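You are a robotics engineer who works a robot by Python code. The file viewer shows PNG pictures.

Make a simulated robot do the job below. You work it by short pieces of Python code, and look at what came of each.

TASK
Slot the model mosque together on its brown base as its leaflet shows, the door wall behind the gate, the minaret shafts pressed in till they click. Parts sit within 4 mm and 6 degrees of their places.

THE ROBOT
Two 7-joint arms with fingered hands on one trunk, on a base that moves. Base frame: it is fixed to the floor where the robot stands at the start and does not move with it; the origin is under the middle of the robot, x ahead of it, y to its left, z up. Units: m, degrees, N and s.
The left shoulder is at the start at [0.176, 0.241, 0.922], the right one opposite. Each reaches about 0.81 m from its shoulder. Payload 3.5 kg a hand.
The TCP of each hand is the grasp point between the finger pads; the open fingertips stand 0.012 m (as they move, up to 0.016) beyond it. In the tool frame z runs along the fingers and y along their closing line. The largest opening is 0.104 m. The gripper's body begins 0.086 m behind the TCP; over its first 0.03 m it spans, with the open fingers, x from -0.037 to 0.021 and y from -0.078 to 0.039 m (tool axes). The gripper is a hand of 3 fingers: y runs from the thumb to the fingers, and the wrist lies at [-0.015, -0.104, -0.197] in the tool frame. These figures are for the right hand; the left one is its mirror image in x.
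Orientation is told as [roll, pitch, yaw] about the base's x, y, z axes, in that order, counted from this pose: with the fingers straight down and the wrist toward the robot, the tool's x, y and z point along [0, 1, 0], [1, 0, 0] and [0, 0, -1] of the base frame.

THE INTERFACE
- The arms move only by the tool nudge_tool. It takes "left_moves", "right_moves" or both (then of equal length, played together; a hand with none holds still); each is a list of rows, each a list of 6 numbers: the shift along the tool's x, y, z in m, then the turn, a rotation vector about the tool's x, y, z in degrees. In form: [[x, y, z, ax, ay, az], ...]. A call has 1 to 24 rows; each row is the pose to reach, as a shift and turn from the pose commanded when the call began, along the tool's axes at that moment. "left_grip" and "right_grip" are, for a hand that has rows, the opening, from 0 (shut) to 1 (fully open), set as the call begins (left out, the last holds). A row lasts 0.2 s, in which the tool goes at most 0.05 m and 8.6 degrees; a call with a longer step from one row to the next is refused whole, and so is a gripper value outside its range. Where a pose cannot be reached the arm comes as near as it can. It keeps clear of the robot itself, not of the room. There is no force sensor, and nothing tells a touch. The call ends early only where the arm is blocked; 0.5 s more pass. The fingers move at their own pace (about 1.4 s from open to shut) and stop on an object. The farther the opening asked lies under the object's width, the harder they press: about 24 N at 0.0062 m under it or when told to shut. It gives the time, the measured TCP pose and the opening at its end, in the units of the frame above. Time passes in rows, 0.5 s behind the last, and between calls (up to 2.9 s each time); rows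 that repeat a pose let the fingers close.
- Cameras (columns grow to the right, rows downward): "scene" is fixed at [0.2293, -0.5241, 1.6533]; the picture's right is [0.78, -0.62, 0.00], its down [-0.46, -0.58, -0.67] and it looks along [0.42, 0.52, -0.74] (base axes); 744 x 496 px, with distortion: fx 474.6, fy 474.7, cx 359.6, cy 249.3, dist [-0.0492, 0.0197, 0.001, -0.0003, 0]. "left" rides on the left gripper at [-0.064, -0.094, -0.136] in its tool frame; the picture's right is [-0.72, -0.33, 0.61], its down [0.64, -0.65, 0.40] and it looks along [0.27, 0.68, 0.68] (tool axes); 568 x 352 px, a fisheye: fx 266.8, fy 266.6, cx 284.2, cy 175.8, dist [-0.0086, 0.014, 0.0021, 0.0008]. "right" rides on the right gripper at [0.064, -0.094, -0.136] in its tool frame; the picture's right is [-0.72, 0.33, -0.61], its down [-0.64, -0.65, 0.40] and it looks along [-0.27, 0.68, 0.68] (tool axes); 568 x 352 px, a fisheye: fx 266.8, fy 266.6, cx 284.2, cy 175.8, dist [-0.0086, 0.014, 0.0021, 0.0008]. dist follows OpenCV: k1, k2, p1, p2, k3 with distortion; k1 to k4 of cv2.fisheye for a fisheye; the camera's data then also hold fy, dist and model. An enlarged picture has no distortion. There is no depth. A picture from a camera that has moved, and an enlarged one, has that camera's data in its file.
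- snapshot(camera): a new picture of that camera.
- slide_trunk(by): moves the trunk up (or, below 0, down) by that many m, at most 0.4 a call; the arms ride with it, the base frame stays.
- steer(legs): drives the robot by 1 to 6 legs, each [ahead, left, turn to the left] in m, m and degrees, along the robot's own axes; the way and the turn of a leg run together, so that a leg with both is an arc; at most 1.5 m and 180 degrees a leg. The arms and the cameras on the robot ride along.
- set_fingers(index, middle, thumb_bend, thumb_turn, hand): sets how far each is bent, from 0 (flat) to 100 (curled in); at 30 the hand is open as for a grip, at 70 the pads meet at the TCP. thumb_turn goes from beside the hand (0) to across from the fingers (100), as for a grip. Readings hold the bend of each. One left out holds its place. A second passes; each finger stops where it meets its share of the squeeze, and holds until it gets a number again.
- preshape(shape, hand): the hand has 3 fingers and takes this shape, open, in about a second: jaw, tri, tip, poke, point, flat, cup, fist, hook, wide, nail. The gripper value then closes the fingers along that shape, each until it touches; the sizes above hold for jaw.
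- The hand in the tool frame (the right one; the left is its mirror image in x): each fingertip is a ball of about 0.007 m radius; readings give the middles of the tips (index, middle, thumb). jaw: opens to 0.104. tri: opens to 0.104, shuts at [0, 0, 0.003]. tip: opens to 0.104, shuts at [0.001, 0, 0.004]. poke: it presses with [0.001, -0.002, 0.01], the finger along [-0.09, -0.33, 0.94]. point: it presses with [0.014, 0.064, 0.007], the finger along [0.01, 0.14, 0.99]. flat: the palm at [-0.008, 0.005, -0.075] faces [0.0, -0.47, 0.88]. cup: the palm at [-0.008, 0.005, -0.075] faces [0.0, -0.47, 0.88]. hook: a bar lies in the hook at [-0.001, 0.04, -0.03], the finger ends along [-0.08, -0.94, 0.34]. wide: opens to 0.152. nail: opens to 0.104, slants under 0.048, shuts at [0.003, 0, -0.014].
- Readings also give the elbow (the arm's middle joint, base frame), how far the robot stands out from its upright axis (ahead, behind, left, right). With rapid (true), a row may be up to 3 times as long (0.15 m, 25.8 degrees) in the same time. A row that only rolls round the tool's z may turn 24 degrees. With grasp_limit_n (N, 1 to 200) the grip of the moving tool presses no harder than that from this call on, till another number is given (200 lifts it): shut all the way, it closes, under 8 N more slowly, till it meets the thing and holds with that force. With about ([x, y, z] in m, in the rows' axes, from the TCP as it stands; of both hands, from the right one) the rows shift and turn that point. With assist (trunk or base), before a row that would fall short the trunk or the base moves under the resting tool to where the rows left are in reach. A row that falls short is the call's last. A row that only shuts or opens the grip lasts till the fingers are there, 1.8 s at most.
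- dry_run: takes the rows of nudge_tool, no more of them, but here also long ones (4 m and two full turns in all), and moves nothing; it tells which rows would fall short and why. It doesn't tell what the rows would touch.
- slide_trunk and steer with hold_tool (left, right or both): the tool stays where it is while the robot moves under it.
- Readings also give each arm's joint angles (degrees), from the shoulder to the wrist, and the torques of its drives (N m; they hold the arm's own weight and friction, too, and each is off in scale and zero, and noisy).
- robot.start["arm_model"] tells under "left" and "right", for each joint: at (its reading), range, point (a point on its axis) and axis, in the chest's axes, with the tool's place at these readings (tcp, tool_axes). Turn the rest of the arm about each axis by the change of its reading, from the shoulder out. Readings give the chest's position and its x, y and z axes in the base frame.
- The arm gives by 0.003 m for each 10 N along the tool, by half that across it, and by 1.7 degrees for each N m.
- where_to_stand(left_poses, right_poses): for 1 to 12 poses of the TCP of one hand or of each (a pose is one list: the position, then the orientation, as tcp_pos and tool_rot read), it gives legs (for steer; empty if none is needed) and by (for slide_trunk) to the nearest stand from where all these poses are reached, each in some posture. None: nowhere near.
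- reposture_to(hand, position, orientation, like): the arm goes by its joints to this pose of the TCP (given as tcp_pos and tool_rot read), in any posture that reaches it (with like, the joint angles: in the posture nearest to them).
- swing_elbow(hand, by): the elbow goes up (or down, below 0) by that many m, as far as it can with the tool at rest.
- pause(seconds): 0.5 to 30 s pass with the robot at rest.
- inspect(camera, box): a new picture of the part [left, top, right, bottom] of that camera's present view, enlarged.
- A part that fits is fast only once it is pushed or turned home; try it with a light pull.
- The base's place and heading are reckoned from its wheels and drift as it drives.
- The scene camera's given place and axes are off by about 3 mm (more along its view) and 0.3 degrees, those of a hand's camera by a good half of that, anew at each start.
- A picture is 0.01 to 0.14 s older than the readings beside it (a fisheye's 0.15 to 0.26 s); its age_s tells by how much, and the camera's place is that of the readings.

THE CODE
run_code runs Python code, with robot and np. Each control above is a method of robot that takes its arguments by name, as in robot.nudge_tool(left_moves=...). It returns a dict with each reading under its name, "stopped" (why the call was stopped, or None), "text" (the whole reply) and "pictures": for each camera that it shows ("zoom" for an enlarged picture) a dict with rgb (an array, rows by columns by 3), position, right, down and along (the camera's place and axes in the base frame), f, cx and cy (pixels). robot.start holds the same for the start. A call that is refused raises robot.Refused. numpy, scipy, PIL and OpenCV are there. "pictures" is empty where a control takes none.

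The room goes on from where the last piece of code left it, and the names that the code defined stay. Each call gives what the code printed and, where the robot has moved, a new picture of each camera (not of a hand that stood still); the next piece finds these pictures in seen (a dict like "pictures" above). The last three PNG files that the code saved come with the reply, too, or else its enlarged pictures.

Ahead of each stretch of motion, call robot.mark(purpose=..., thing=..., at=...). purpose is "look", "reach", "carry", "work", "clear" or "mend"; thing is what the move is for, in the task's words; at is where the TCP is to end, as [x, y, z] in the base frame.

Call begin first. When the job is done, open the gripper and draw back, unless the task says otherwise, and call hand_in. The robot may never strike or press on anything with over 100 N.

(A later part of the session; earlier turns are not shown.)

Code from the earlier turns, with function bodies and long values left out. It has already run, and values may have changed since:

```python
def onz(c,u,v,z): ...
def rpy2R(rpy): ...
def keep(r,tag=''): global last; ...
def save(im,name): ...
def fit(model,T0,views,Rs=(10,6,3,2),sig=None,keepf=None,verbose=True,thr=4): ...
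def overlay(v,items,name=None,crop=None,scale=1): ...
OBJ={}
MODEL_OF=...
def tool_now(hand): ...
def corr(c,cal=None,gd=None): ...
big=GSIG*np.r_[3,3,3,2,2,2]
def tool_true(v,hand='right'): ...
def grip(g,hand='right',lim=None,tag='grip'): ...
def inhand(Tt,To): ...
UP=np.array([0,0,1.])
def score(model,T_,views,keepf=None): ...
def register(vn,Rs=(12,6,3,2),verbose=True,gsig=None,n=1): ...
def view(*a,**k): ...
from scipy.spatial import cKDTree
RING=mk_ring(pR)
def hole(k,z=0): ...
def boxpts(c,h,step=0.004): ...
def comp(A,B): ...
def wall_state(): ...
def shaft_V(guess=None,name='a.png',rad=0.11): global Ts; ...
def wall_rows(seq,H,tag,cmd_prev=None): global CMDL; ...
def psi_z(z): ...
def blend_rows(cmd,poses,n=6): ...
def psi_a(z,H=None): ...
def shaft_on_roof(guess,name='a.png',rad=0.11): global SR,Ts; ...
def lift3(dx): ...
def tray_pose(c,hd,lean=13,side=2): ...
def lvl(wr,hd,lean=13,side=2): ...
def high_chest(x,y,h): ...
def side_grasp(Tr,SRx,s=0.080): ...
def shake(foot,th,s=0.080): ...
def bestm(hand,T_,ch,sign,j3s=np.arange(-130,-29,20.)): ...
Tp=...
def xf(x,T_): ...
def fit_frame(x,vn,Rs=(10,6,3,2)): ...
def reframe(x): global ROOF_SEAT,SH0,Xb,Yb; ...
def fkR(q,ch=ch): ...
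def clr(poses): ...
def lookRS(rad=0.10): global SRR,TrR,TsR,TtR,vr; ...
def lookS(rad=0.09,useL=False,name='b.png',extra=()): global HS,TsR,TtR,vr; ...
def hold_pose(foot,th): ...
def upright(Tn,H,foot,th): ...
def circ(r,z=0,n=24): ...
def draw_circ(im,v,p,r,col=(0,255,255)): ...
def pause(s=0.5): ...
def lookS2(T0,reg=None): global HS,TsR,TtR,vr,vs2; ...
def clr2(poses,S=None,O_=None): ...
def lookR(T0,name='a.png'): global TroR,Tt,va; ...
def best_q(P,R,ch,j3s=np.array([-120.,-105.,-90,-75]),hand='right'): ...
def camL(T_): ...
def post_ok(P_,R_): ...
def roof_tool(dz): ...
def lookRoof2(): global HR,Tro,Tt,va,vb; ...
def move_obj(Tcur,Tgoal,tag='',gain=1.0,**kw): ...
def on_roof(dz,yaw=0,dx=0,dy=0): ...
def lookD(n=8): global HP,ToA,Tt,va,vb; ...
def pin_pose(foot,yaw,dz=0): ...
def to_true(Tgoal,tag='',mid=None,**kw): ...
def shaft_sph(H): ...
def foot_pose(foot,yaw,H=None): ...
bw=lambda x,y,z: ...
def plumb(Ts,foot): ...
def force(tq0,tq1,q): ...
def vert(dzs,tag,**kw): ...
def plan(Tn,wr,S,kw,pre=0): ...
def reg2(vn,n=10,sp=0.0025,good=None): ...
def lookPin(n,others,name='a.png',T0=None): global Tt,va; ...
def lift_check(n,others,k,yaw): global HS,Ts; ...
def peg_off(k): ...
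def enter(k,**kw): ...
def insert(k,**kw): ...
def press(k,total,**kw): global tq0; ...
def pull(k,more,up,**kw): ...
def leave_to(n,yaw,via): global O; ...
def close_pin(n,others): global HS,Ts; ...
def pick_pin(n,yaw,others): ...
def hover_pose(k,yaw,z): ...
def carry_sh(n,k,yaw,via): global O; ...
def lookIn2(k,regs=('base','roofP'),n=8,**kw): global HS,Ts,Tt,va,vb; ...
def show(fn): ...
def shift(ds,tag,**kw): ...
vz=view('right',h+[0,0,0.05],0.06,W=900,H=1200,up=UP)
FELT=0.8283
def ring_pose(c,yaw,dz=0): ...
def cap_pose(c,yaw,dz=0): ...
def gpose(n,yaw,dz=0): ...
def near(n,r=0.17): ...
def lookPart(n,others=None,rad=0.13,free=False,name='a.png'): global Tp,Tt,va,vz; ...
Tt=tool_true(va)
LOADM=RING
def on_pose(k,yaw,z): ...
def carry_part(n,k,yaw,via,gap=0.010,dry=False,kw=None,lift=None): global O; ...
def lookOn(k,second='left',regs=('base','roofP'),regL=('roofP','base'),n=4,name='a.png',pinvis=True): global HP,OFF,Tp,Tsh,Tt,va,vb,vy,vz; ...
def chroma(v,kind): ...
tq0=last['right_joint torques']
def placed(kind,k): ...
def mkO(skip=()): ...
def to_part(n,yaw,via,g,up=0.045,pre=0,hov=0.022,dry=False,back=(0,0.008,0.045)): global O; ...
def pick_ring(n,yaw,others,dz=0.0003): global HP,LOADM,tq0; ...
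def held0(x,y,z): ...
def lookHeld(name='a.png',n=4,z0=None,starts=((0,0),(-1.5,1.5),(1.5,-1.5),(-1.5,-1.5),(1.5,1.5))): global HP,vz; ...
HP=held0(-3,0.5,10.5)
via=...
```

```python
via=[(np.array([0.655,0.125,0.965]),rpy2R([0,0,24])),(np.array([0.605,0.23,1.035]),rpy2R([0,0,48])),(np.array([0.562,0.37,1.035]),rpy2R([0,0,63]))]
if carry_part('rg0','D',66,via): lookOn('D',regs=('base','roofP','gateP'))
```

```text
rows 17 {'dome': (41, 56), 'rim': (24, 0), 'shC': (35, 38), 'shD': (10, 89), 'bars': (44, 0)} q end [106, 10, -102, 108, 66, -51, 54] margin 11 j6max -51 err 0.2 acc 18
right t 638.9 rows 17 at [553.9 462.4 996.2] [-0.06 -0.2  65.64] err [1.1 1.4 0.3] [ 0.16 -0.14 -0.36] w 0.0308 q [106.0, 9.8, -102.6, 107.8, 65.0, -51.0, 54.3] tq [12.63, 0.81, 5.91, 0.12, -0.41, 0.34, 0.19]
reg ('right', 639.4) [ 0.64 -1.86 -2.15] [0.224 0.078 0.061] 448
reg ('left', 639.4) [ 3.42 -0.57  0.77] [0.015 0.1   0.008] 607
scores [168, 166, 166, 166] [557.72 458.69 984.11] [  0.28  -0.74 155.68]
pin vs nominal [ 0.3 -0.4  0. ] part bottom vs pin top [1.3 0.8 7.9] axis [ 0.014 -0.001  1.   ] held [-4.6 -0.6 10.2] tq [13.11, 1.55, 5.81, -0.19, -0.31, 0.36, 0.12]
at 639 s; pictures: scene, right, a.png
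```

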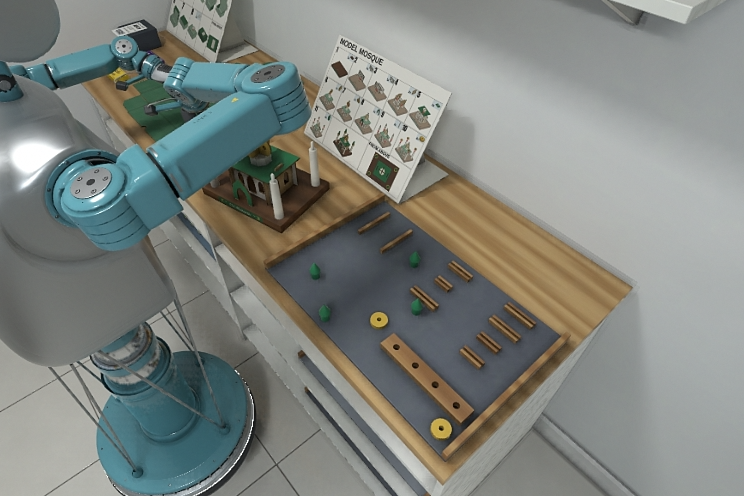

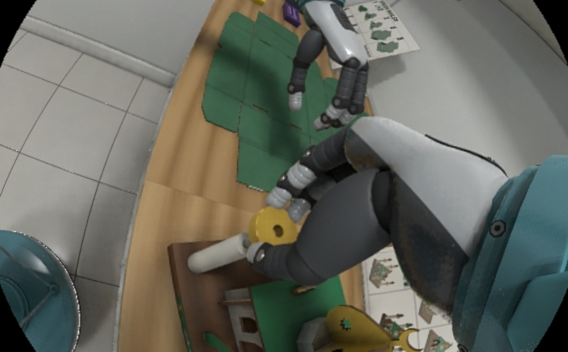

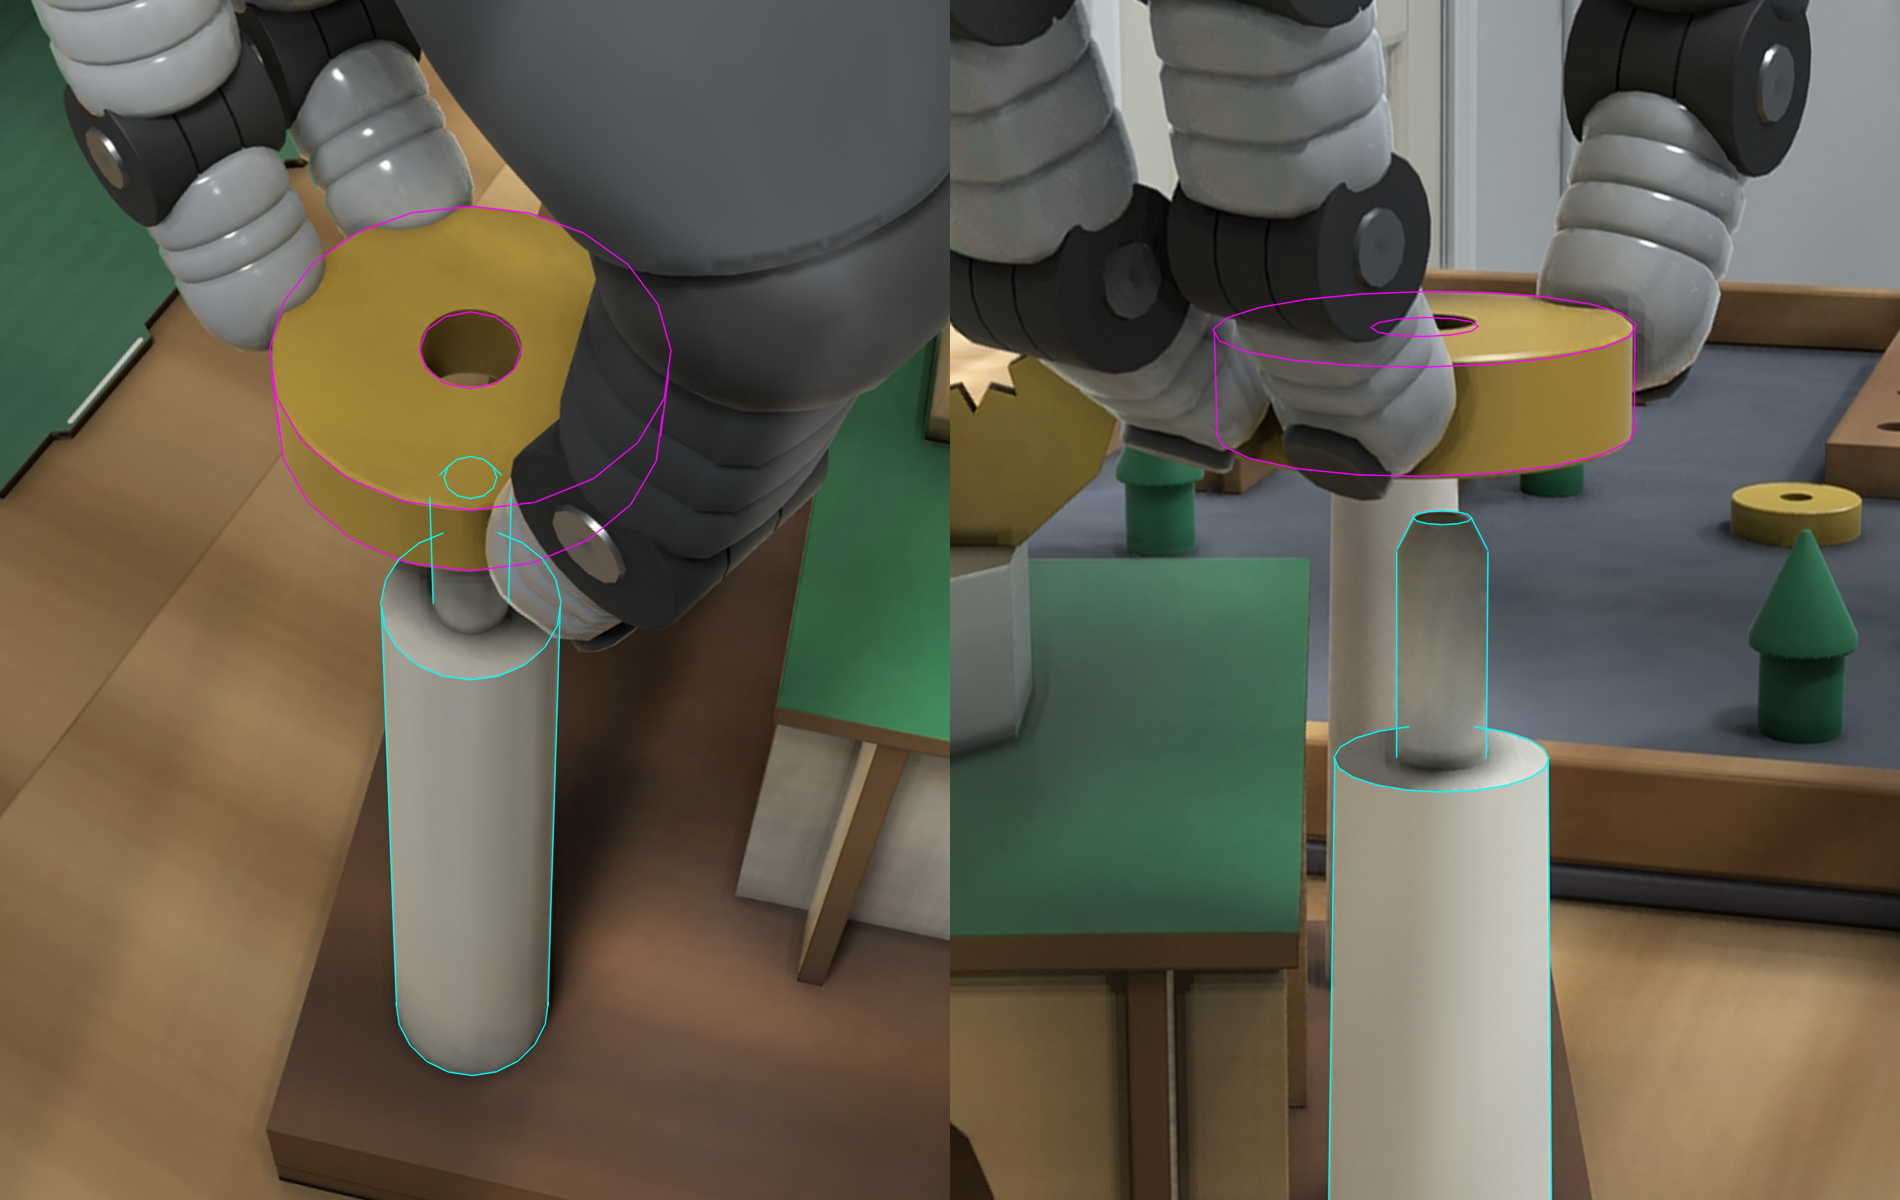

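```python
def align(k,gap=0.0012,**kw):
    global tq0
    tq0=last['right_joint torques'];d=np.r_[-OFF[:2],gap-OFF[2]]
    shift([d*[0.6,0.6,0.35],d*[0.95,0.95,0.78],d],'align '+k);pause();lookOn(k,**kw)
    return np.linalg.norm(OFF[:2])<0.0009
def seat(k,depth,**kw):
    global tq0
    tq0=last['right_joint torques'];D=OFF[2]+depth;l=-OFF[:2]*0.7
    shift([np.r_[l*0.7,-0.002],np.r_[l,-0.0048]]+[np.r_[l,-0.0048-(D-0.0048)*f] for f in ((0.25,0.55,0.83,1.0) if D>0.018 else (0.4,0.8,1.0))],'seat '+k);pause();lookOn(k,**kw)
RD=dict(regs=('base','roofP','gateP'))
if align('D',**RD): seat('D',0.0212,**RD)
```

```text
align D t 640.2 tcp [0.5506, 0.4592, 0.9888] tips [[0.0059, 0.0212, 0.0032], [-0.0109, 0.0224, 0.0037], [-0.0005, -0.0201, 0.0028]] force [ 0.4  2.5 -2.5]
reg ('right', 640.7) [ 0.39 -1.68 -1.38] [ 0.161 -0.065  0.134] 432
reg ('left', 640.7) [ 3.4  -0.67  0.8 ] [0.023 0.098 0.008] 601
scores [172, 172, 171, 171] [556.8  457.6  977.23] [  0.13  -0.66 155.65]
pin vs nominal [ 0.3 -0.3  0.1] part bottom vs pin top [ 0.4 -0.4  1. ] axis [ 0.011 -0.003  1.   ] held [-4.6 -0.7 10.1] tq [13.04, 0.4, 5.92, -0.02, -0.33, 0.35, 0.14]
seat D t 642.3 tcp [0.5513, 0.4583, 0.967] tips [[0.0059, 0.0212, 0.0032], [-0.0109, 0.0224, 0.0037], [-0.0005, -0.0201, 0.0028]] force [ 0.3  0.6 -1.2]
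reg ('right', 642.8) [-0.57 -1.58 -1.69] [ 0.235  0.076 -0.004] 405
reg ('left', 642.8) [ 3.42 -0.54  0.64] [-0.003  0.092  0.011] 542
scores [165, 165, 165, 164] [556.57 457.39 955.6 ] [  0.47  -0.13 155.64]
pin vs nominal [ 0.3 -0.4  0. ] part bottom vs pin top [  0.2  -0.5 -20.6] axis [0.006 0.007 1.   ] held [-4.8 -0.5 10.5] tq [13.03, 0.62, 5.87, -0.23, -0.32, 0.33, 0.13]
at 643 s; pictures: scene, right, a.png
```

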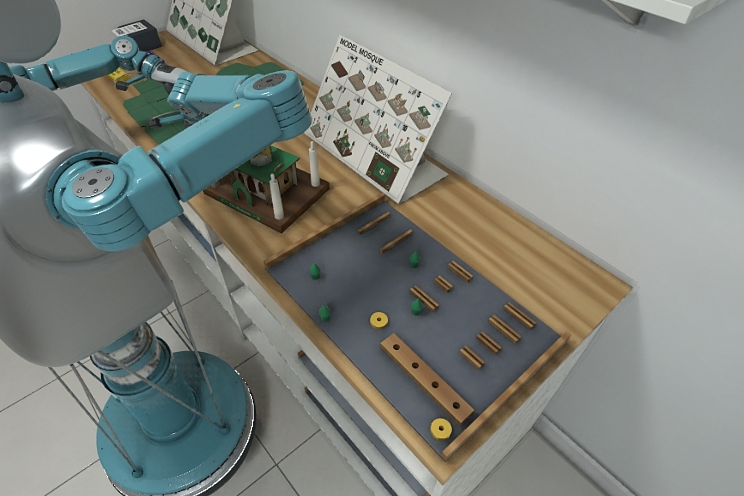

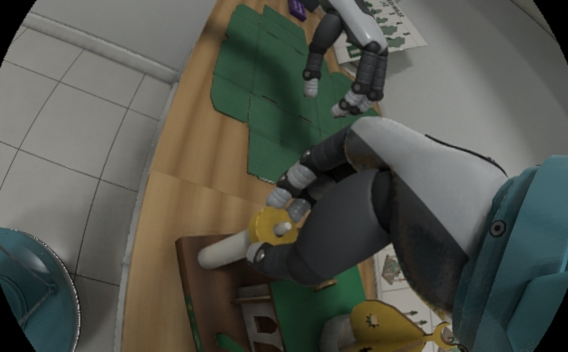

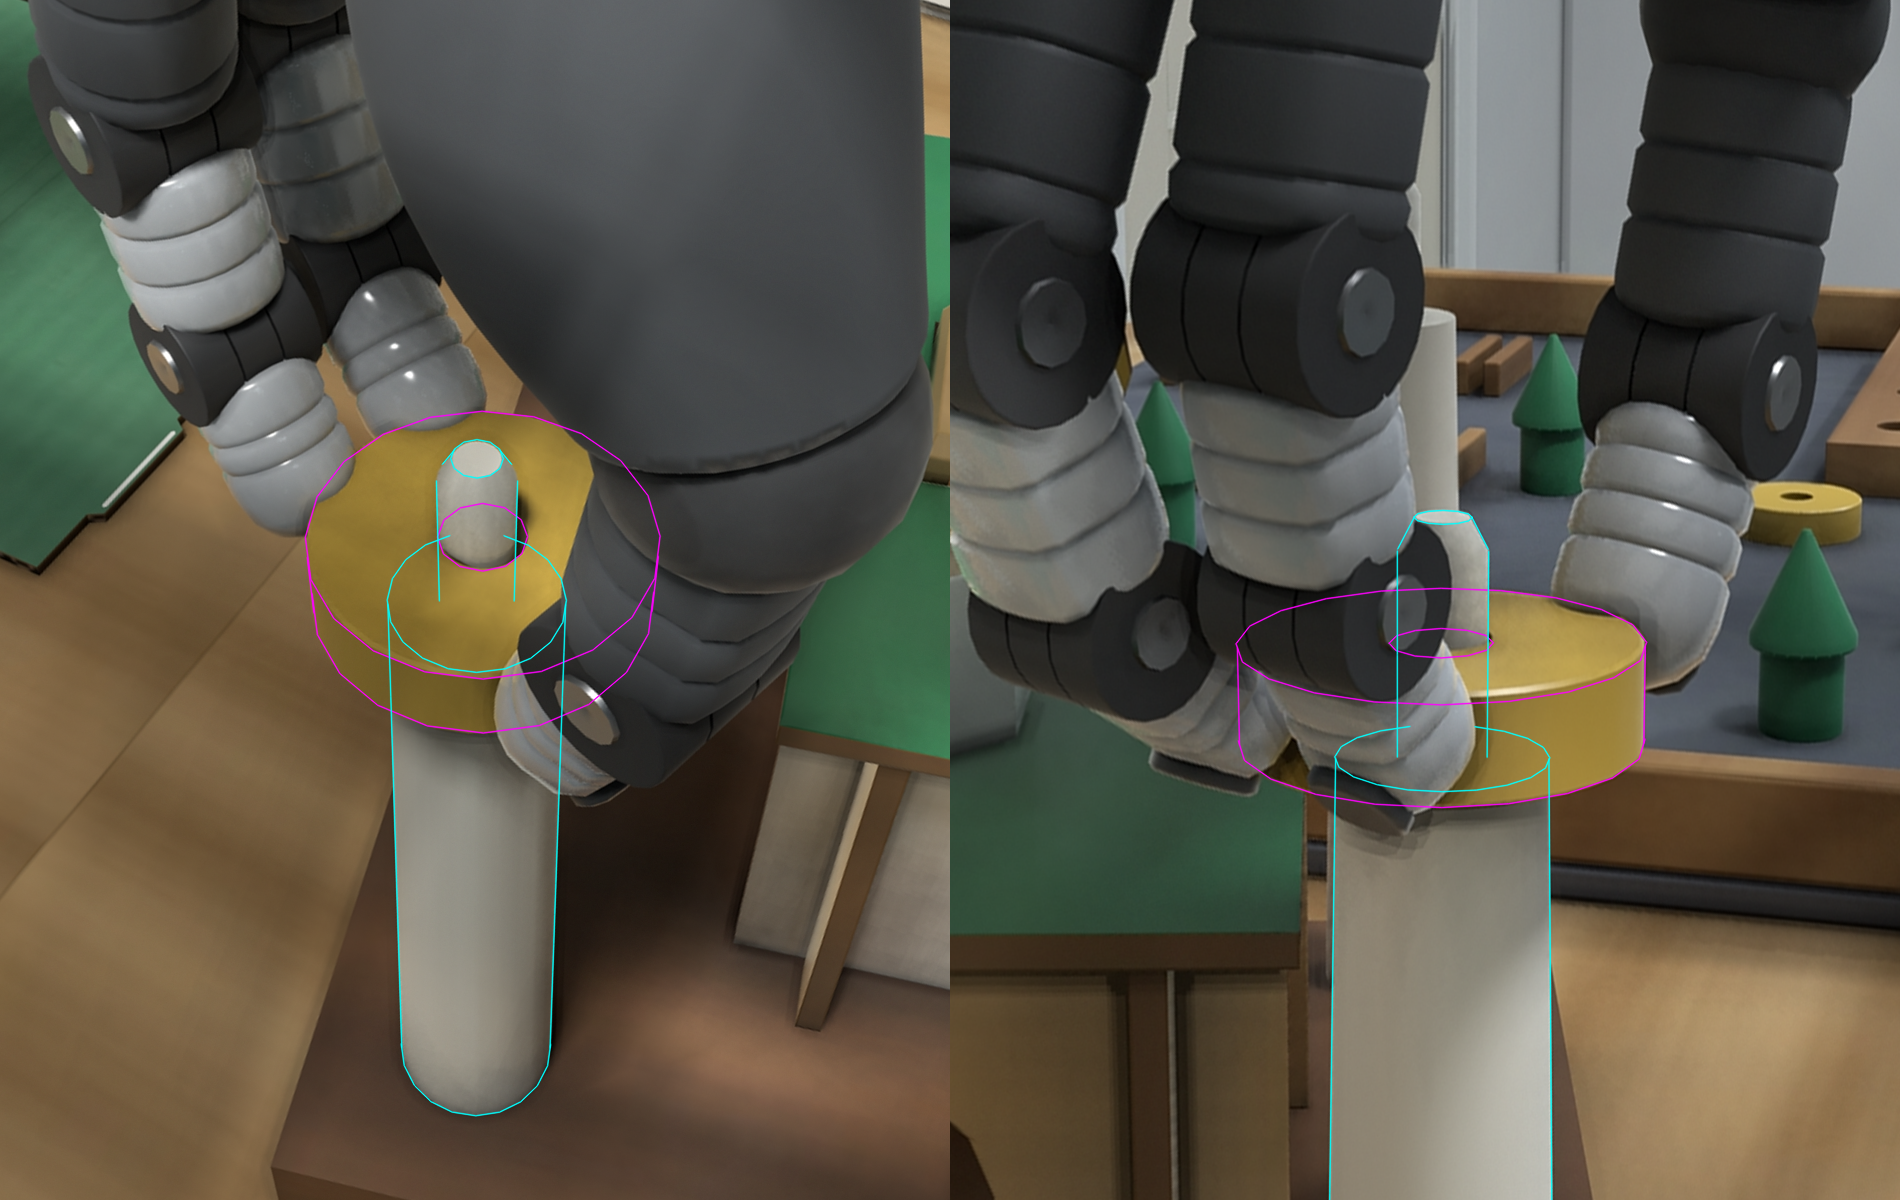

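```python
robot.mark(purpose='clear',thing='yellow ring',at=[float(x) for x in tool_now('right')[0]+[0,0,0.05]])
grip(0.48);lookOn('D',**RD);placed('rg','D')
vs=view('scene',[0.58,-0.28,0.835],0.17,W=1600,H=1400,up=UP);vs['occ']=False
register([(vs,['rg2','rg3','cp1'])],gsig=big) if False else None
save(overlay(vs,[(MODEL_OF[k],OBJ[k],(0,255,0)) for k in ['rg2','rg3','cp1','cp3']]),'b.png')
```

```text
t 644.2 w 0.0484 [51.0, 51.0, 52.0, 100.0] [[0.0061, 0.0319, 0.0036], [-0.0106, 0.0308, 0.0039], [-0.0007, -0.0319, 0.0026]] [0.5515, 0.4585, 0.9671] [0.1, -0.2, 65.7]
reg ('right', 644.2) [-0.58 -1.46 -1.78] [0.204 0.046 0.019] 384
reg ('left', 644.2) [ 3.38 -0.56  0.59] [-0.019  0.089  0.008] 531
scores [212, 212, 212, 212] [556.31 457.45 954.88] [  0.36   0.12 155.67]
pin vs nominal [ 0.3 -0.3 -0. ] part bottom vs pin top [ -0.1  -0.5 -21.2] axis [0.001 0.007 1.   ] held [-4.7 -0.7 11.2] tq [12.75, 0.85, 5.82, -0.1, -0.34, 0.35, 0.16]
at 644 s; pictures: scene, right, a.png, b.png
```

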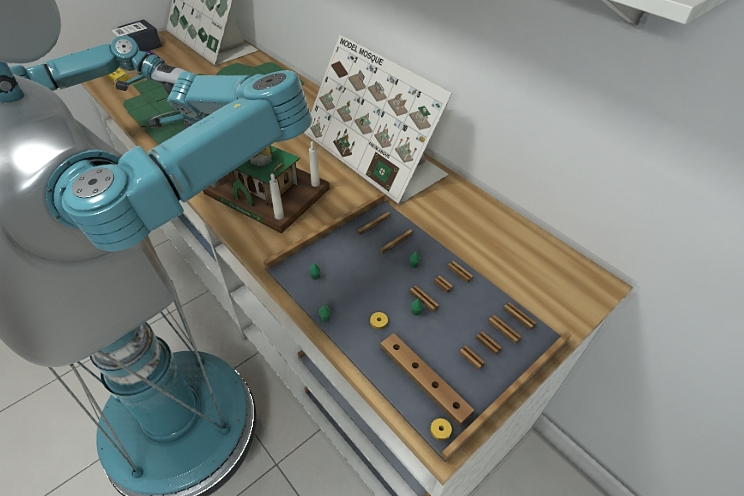

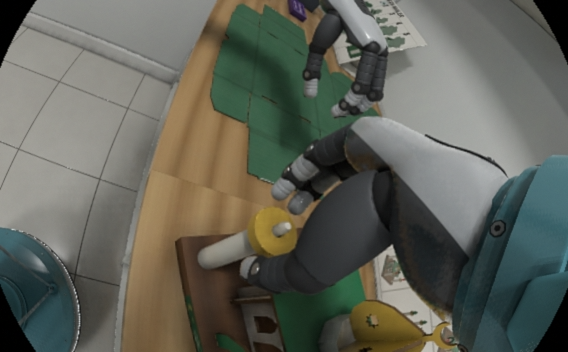

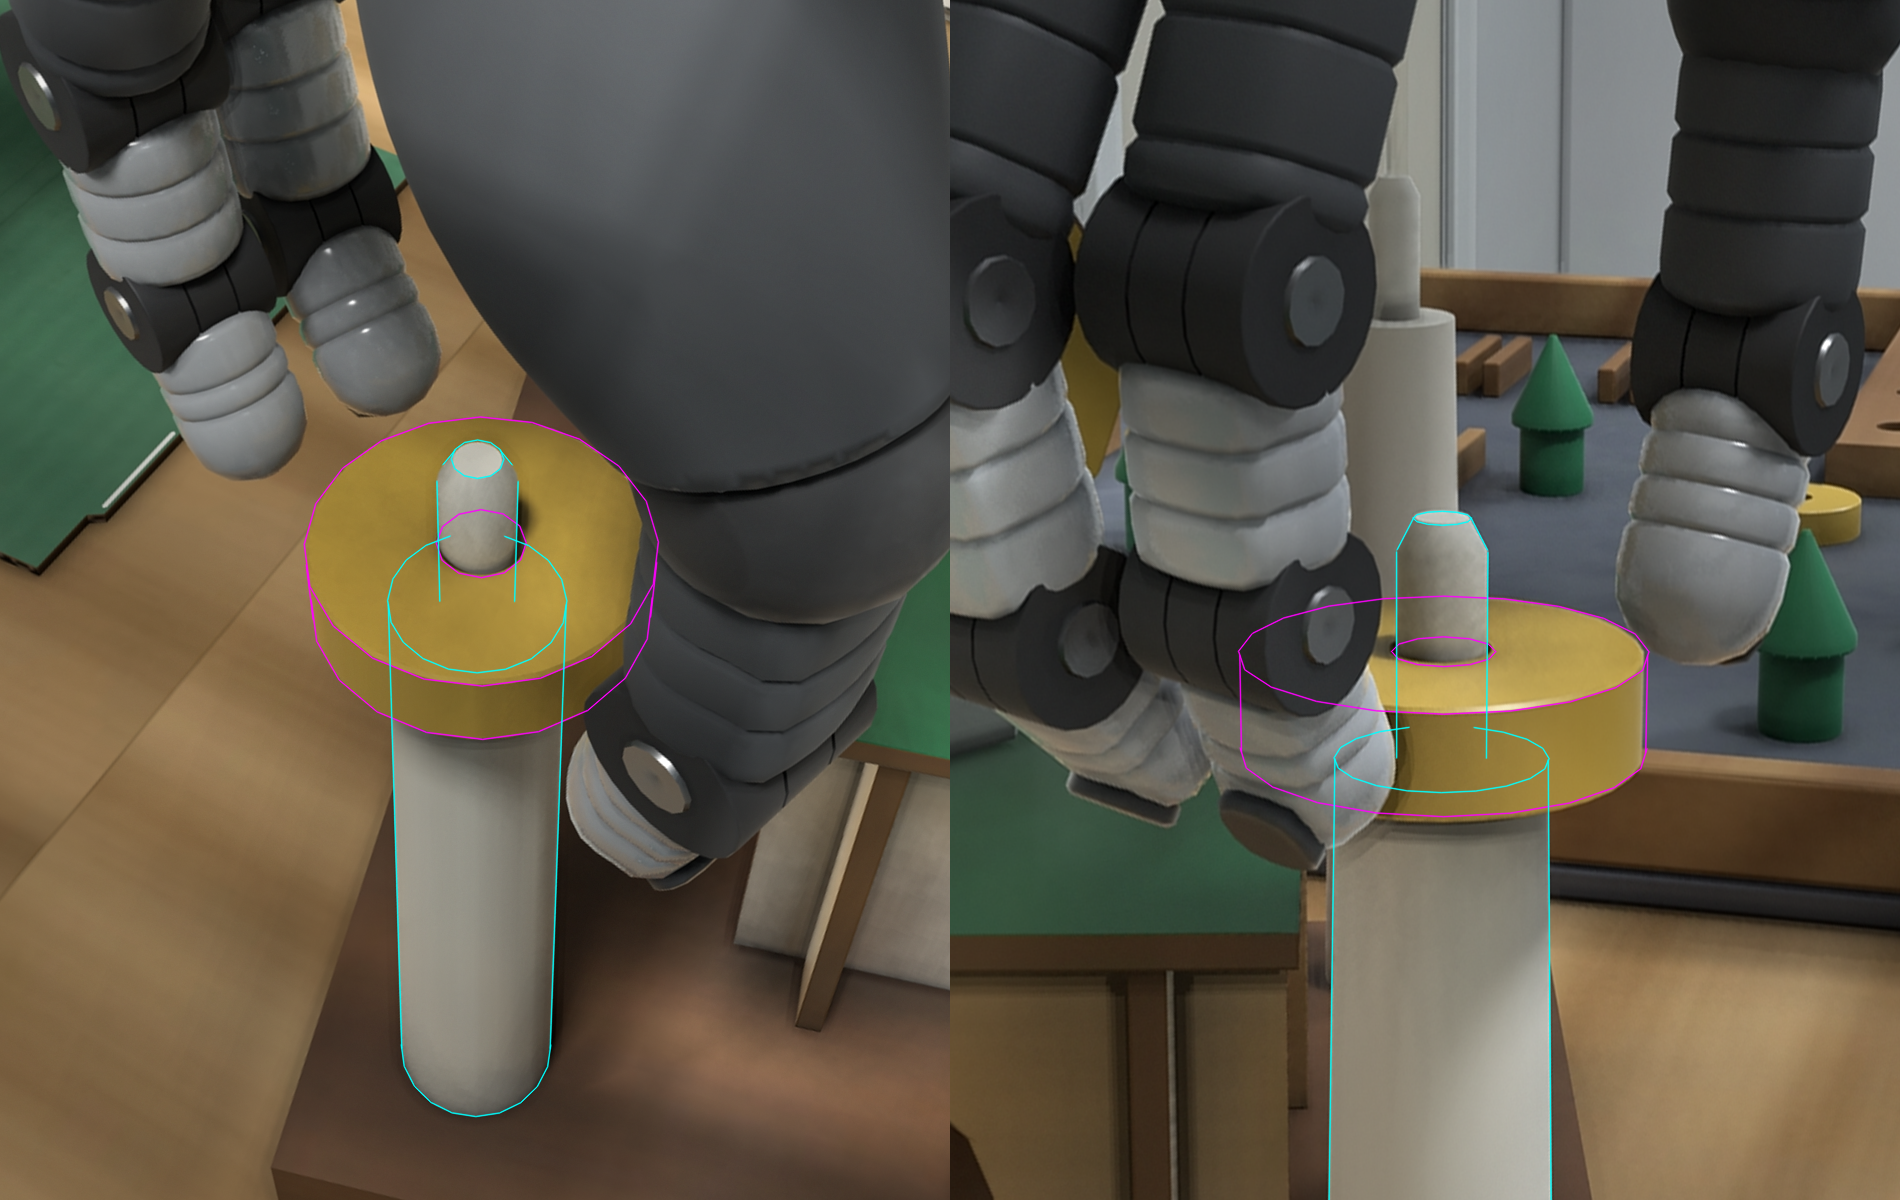

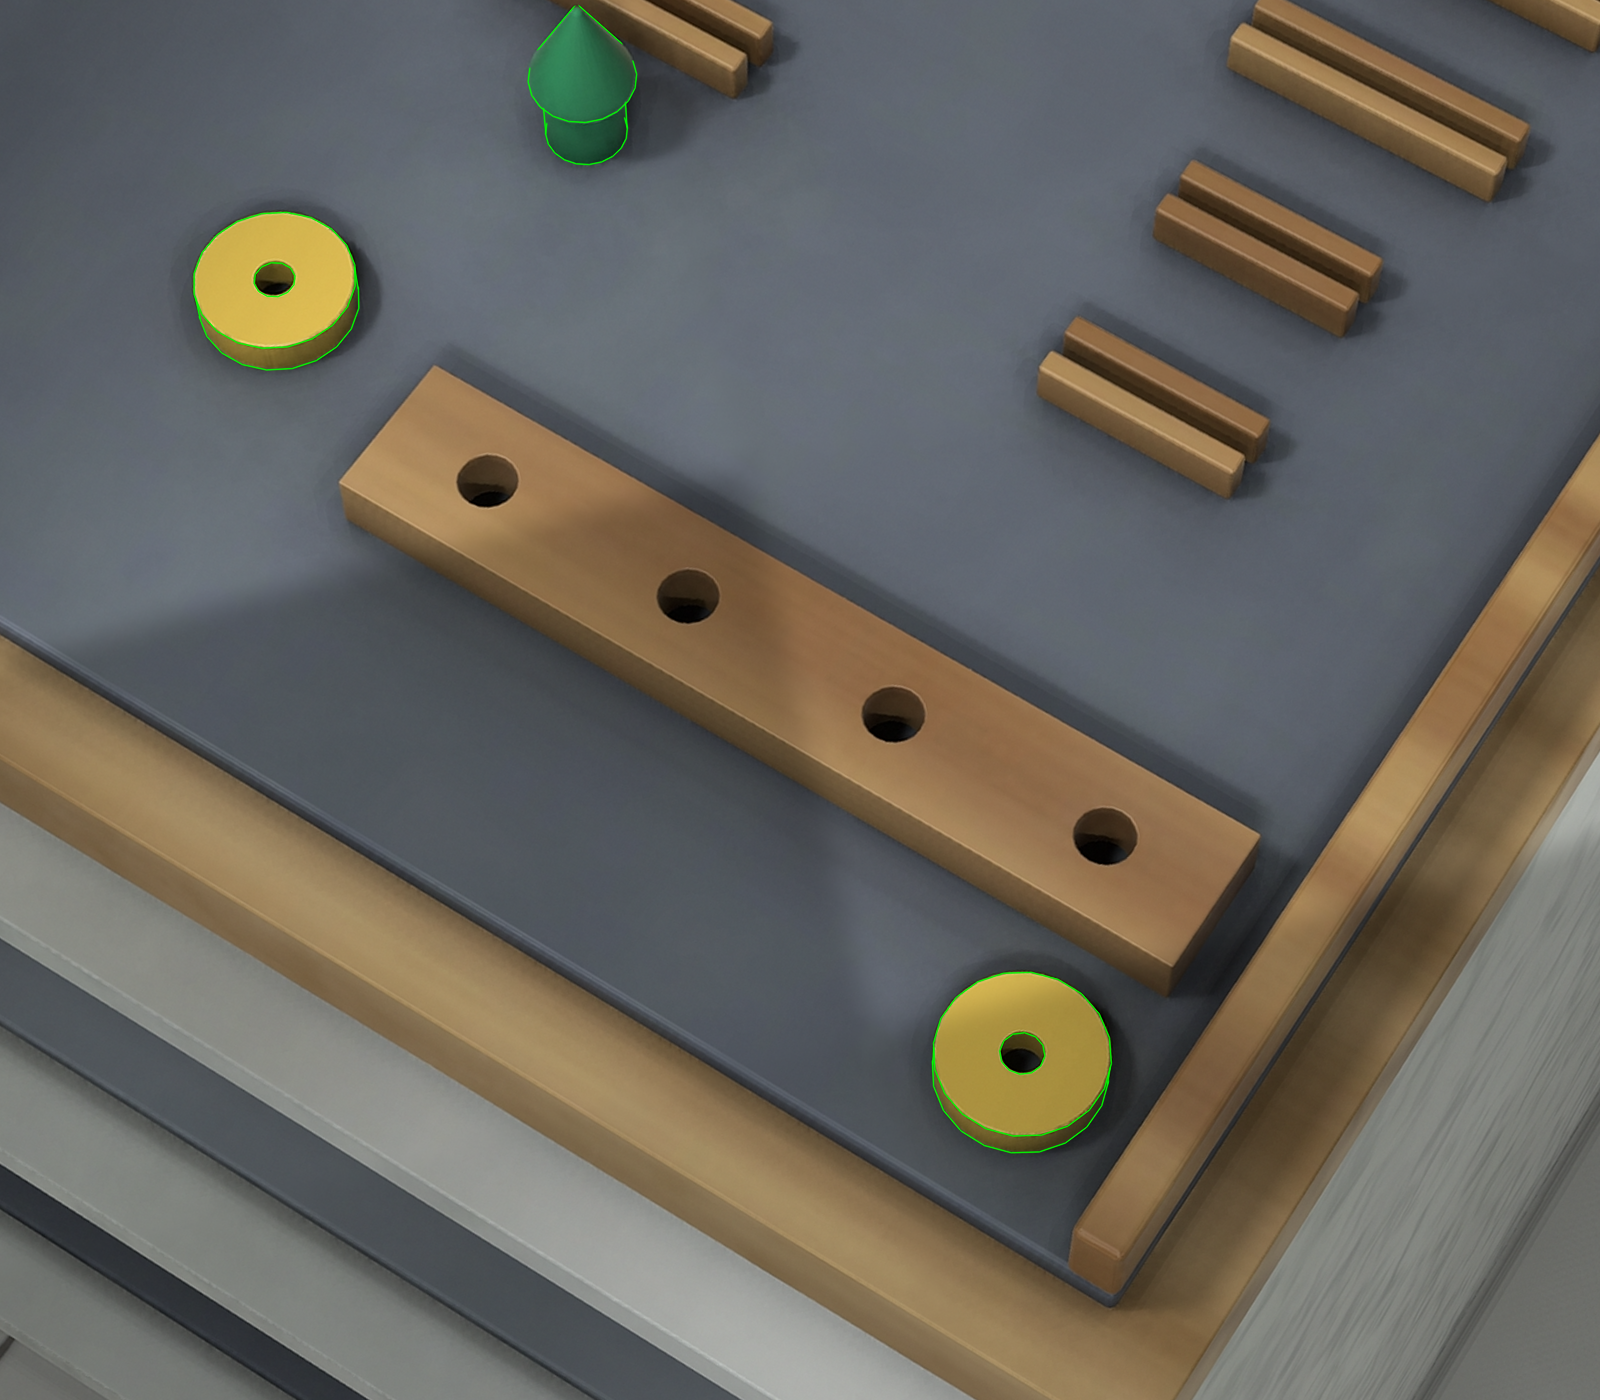

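```python
c=corr(vs)
for nm,px,z in [('hold',(435,366),.8443),('hold',(340,484),.8443),('hold',(1171,964),.8443),('hold',(1260,834),.8443),('holdbot',(1168,996),FELT),('rimbot in',(1069,1262),FELT),('rimbot out',(1112,1293),FELT),('mat',(1110,1302),FELT),('mat',(0,626),FELT)]:
    print(nm,np.round(onz(c,*px,z),4))
for z in (0.843,0.848,0.853):
    print(z,[np.round(onz(c,*px,z),4).tolist() for px in [(1074,1226),(1124,1254),(1600,440),(1600,520)]])
print(OBJ['rg3'][0])
```

```text
hold [ 0.6059 -0.1787  0.8443]
hold [ 0.5702 -0.179   0.8443]
hold [ 0.5713 -0.3873  0.8443]
hold [ 0.6066 -0.3875  0.8443]
holdbot [ 0.5716 -0.3878  0.8283]
rimbot in [ 0.5108 -0.4012  0.8283]
rimbot out [ 0.51   -0.4118  0.8283]
mat [ 0.5081 -0.4125  0.8283]
mat [ 0.508  -0.1317  0.8283]
0.843 [[0.5127, -0.4003, 0.843], [0.5131, -0.4116, 0.843], [0.7298, -0.4007, 0.843], [0.7121, -0.4102, 0.843]]
0.848 [[0.5109, -0.4011, 0.848], [0.5113, -0.4123, 0.848], [0.7267, -0.4014, 0.848], [0.709, -0.4109, 0.848]]
0.853 [[0.5091, -0.4019, 0.853], [0.5095, -0.413, 0.853], [0.7235, -0.4022, 0.853], [0.706, -0.4117, 0.853]]
[ 0.5407 -0.371   0.8283]
at 644 s; pictures: none, as the robot has not moved
```

```python
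_mkO4=mkO
def mkO(skip=()):
    O_=_mkO4(skip)
    O_['rim']=cKDTree(np.concatenate([boxpts(np.array([0.69,0.1535,.838]),np.array([.18,.0055,.010]),0.003),boxpts(np.array([0.69,-0.4066,.838]),np.array([.18,.0055,.010]),0.002)]))
    O_['holder']=cKDTree(boxpts(np.array([0.5886,-0.2833,.8363]),np.array([.0178,.1044,.008]),0.002))
    O_['ghold']=cKDTree(boxpts(np.array([0.718,-0.1532,.8353]),np.array([.009,.04,.007]),0.003))
    return O_
via=[(np.array([0.562,0.37,1.035]),rpy2R([0,0,64])),(np.array([0.585,0.21,1.03]),rpy2R([0,0,58])),(np.array([0.615,0.0,0.975]),rpy2R([0,0,42]))]
if to_part('rg2',32,via,0.48,back=(0.0,0.008,0.045)): lookPart('rg2',others=['rg2','cp1','cp0','cp3'],rad=0.17)
```

```text
rows 19 {'dome': (43, 25), 'cp1': (41, 89), 'rg2': (17, 89), 'shC': (41, 36), 'shD': (18, 0), 'rgD': (6, 0), 'holder': (27, 89)} q end [110, 104, -129, 106, 99, -31, -30] margin 8 j6max -31 err 0.2 acc 24
right t 649.0 rows 19 at [ 606.7 -131.2  862.7] [-0.32  0.18 32.34] err [-0.2 -0.7  1.4] [-0.37 -0.02  0.34] w 0.0486 q [107.4, 103.4, -127.6, 106.3, 98.4, -30.3, -30.3] tq [2.94, -1.54, 5.57, 1.4, 0.13, 0.38, 0.16]
reg ('right', 649.5) [ 0.02  1.89 -0.7 ] [ 0.04   0.009 -0.153] 114
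scores [179, 179, 179, 179, 179, 179] [ 608.21 -132.32  828.13] [ 0.    0.   -1.35]
in tool [-3.   0.  33.9] off [ 0.1  0.  -0.2] axis [ 0. -0.  1.] tool [ 606.6 -129.6  862. ] [-0.31  0.17 32.22]
at 650 s; pictures: scene, right, a.png
```

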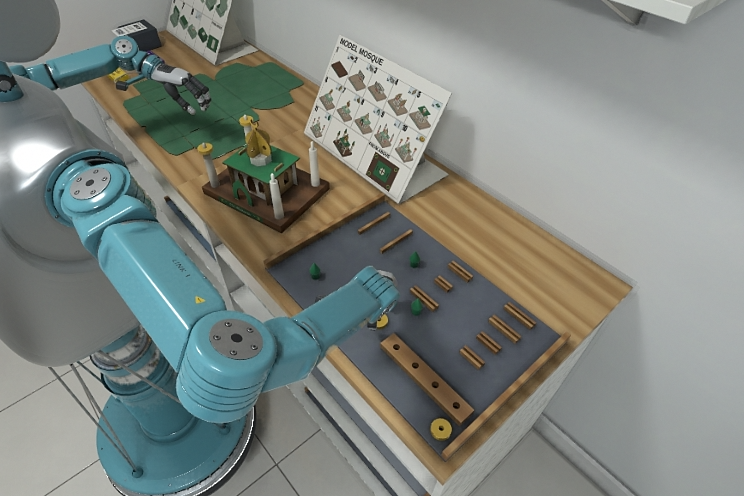

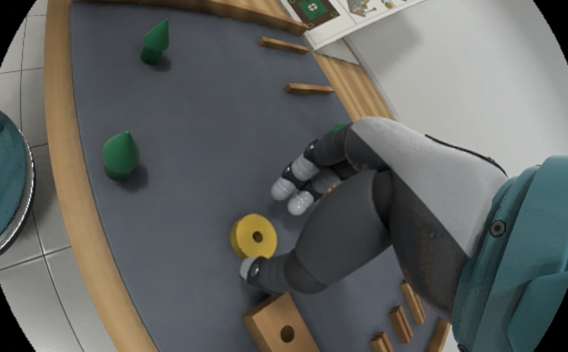

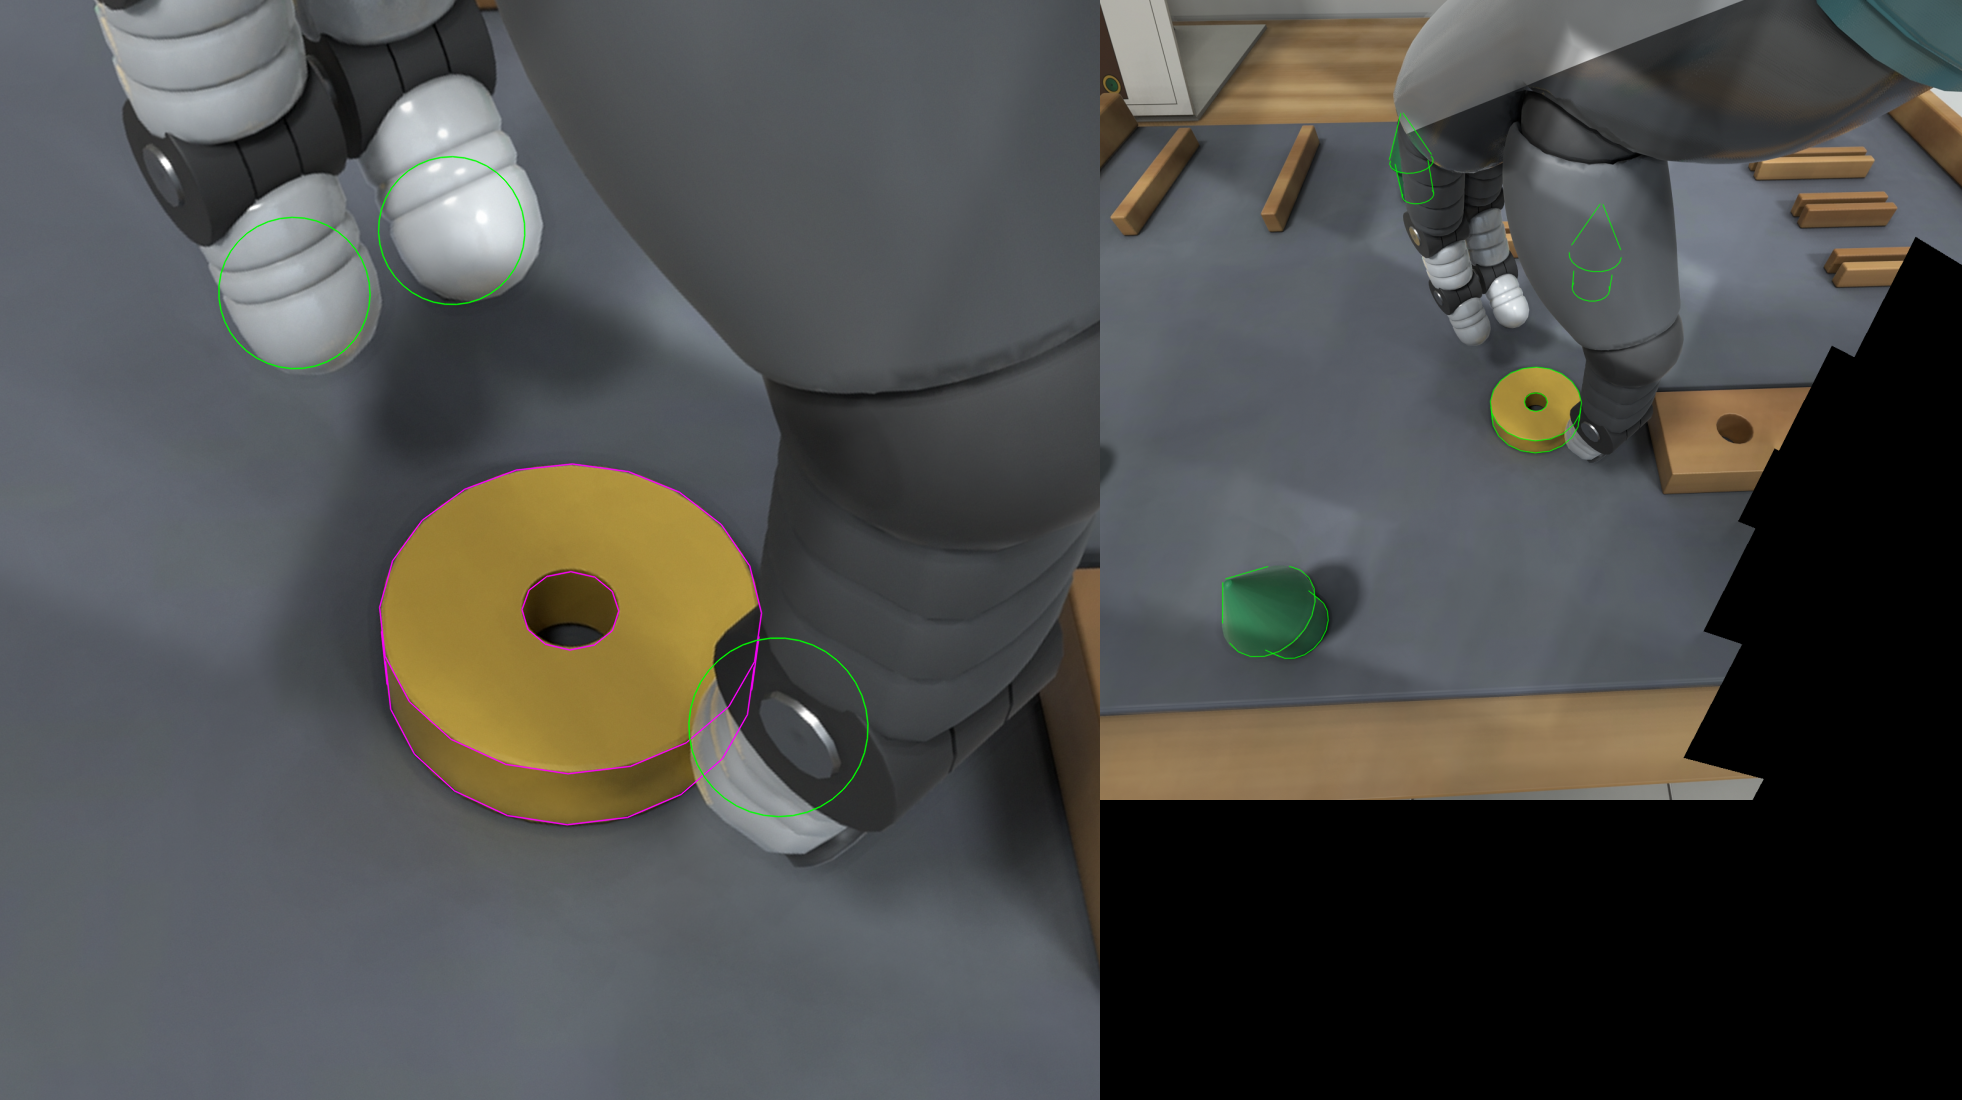

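```python
RXY=np.array([-0.0016,0.0,0.0])
def pick_ring(n,yaw,others,dz=0.0006):
    global tq0,HP,LOADM
    tq0=last['right_joint torques'];G_=ring_pose(Tp[0],yaw,dz)
    to_true(G_,'down '+n,mid=[(G_[0]+[0,0,0.011],G_[1])],vmax=0.008,acc=0.004);pause()
    print('force',force(tq0,last['right_joint torques'],last['right_joint angles']))
    return close_ring(n,others)
def close_ring(n,others):
    global HP,LOADM
    lookPart(n,others=others,rad=0.16);d=Tt[1].T@(Tp[0]-Tt[0])-np.array([-0.0016,-0.0003,0.0110]);print('trim',np.round(d*1000,1))
    if np.abs(d).max()>0.004: print('too far off');return False
    d=d*[0.7,0.7,1];d[2]=max(d[2],0)
    r=keep(robot.nudge_tool(right_moves=[[float(x) for x in d]+[0,0,0]]*5,right_grip=0.24,grasp_limit_n=3.5),'grip ring')
    pause();print('force',force(tq0,last['right_joint torques'],last['right_joint angles']),last['right_fingertips'],last['right_width'])
    LOADM=RING;HP=held0(-2.5,-0.3,10.6);lookHeld();return True
pick_ring('rg2',32,['rg2','cp3','cp2'])
```

```text
right t 650.8 rows 4 at [ 607.8 -132.5  841.2] [-0.01 -0.16 32.05] err [0.4 0.1 0.8] [ 0.12 -0.13 -0.1 ] w 0.0486 q [99.3, 99.2, -126.5, 102.9, 106.1, -22.7, -36.3] tq [3.32, 0.18, 5.0, 1.03, 0.1, 0.33, 0.19]
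force [-3.4 -2.4  4.6]
reg ('right', 651.3) [ 0.9   0.86 -2.24] [ 0.04   0.076 -0.179] 129
scores [211, 211, 211, 211, 211, 211] [ 608.29 -132.31  828.02] [ 0.    0.   -1.35]
in tool [-0.5 -0.3 10.7] off [ 0.2  0.  -0.3] axis [ 0. -0.  1.] tool [ 608.3 -131.8  838.7] [ 0.1  -0.09 31.87]
trim [ 1.1  0.  -0.3]
force [-2.8 -2.1  3.9] [[0.0056, 0.0231, 0.0039], [-0.0111, 0.0233, 0.0029], [0.0001, -0.0229, 0.003]] 0.0317
scores [191, 191, 191, 191, 191] held [-1.4 -0.6 10.1] axis [ 0.001  0.018 -1.   ] [[0.0056, 0.0231, 0.0039], [-0.0111, 0.0233, 0.0029], [0.0001, -0.0229, 0.003]]
at 653 s; pictures: scene, right, a.png
```

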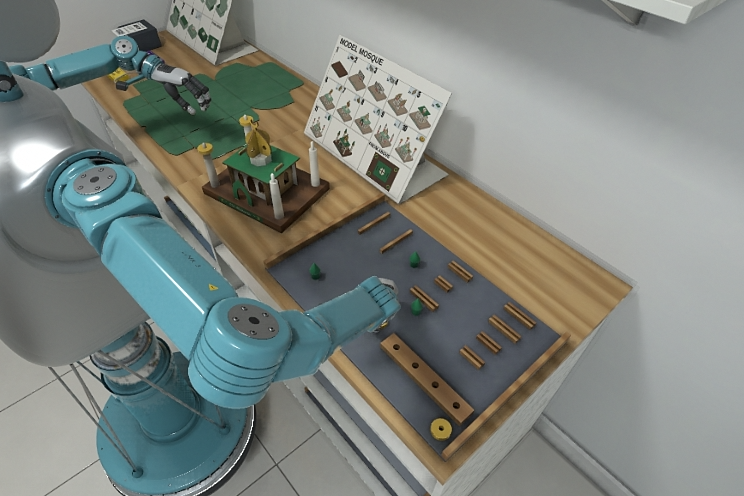

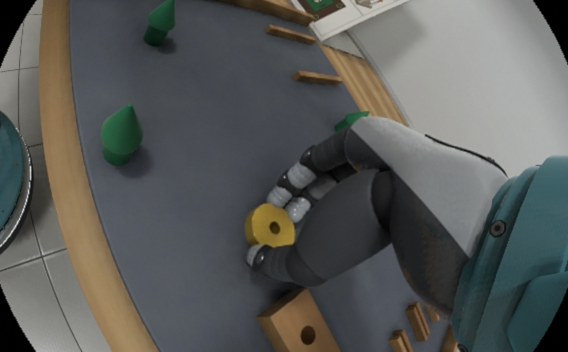

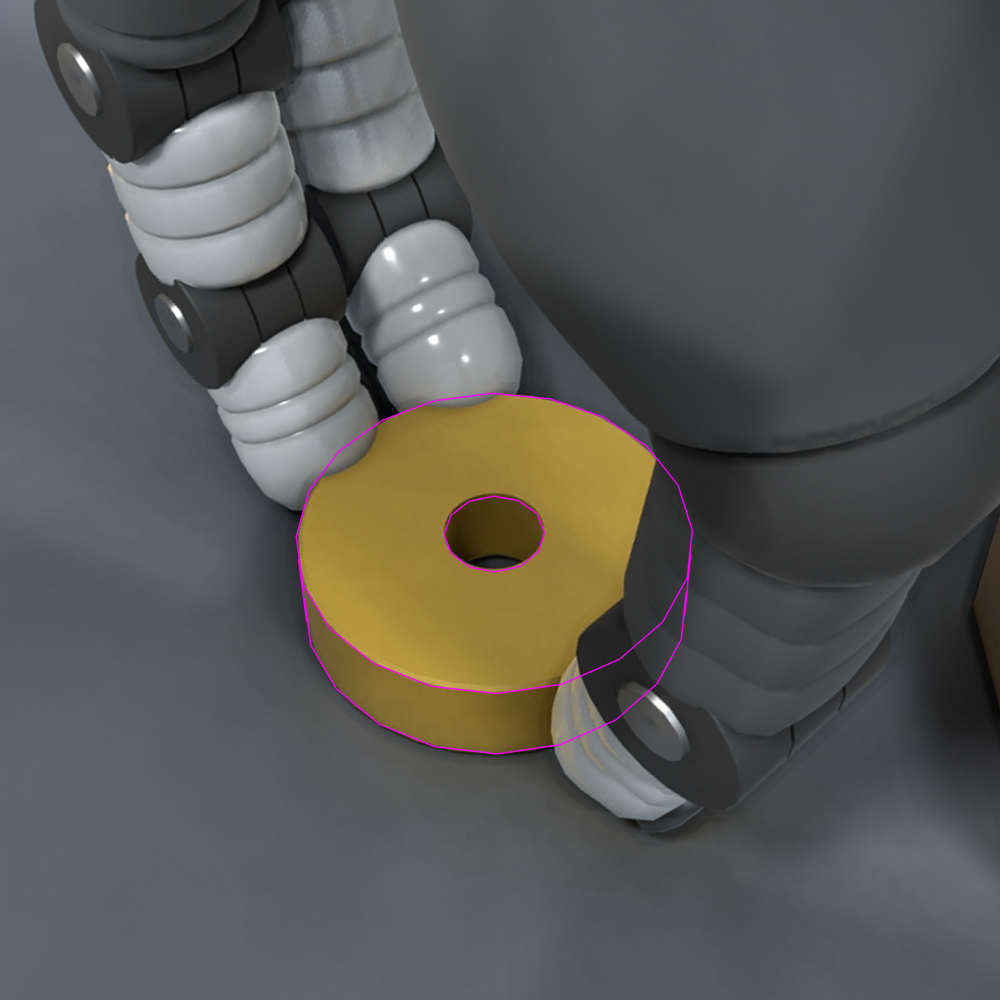

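```python
via=[(np.array([0.615,-0.04,0.955]),rpy2R([0,0,42])),(np.array([0.622,0.15,1.015]),rpy2R([0,0,64]))]
if carry_part('rg2','C',72,via,lift=0.04): lookOn('C',**RD)
```

```text
rows 16 {'cp1': (36, 0), 'shC': (10, 89), 'holder': (20, 0)} q end [105, 52, -103, 120, 86, -45, 8] margin 17 j6max -25 err 0.1 acc 20
right t 656.9 rows 16 at [615.3 248.2 996.5] [ 0.08 -0.22 72.13] err [-2.8 -0.4  0.2] [0.24 0.01 0.13] w 0.0317 q [102.9, 52.4, -100.6, 121.1, 85.4, -46.2, 7.9] tq [10.78, 0.16, 5.6, 0.23, -0.02, 0.58, 0.12]
reg ('right', 657.4) [ 1.54  1.93 -2.22] [-0.032  0.035  0.009] 551
reg ('left', 657.4) [ 2.89 -1.56  0.37] [-0.022  0.13   0.14 ] 430
scores [193, 193, 192, 188] [617.93 248.26 984.62] [  2.27   0.88 162.16]
pin vs nominal [-0.   0.9  0.2] part bottom vs pin top [-1.3 -0.2  8.3] axis [-0.003  0.042  0.999] held [-1.6 -1.2  9.6] tq [11.3, 0.19, 5.65, 0.31, -0.02, 0.54, 0.14]
at 657 s; pictures: scene, right, a.png
```

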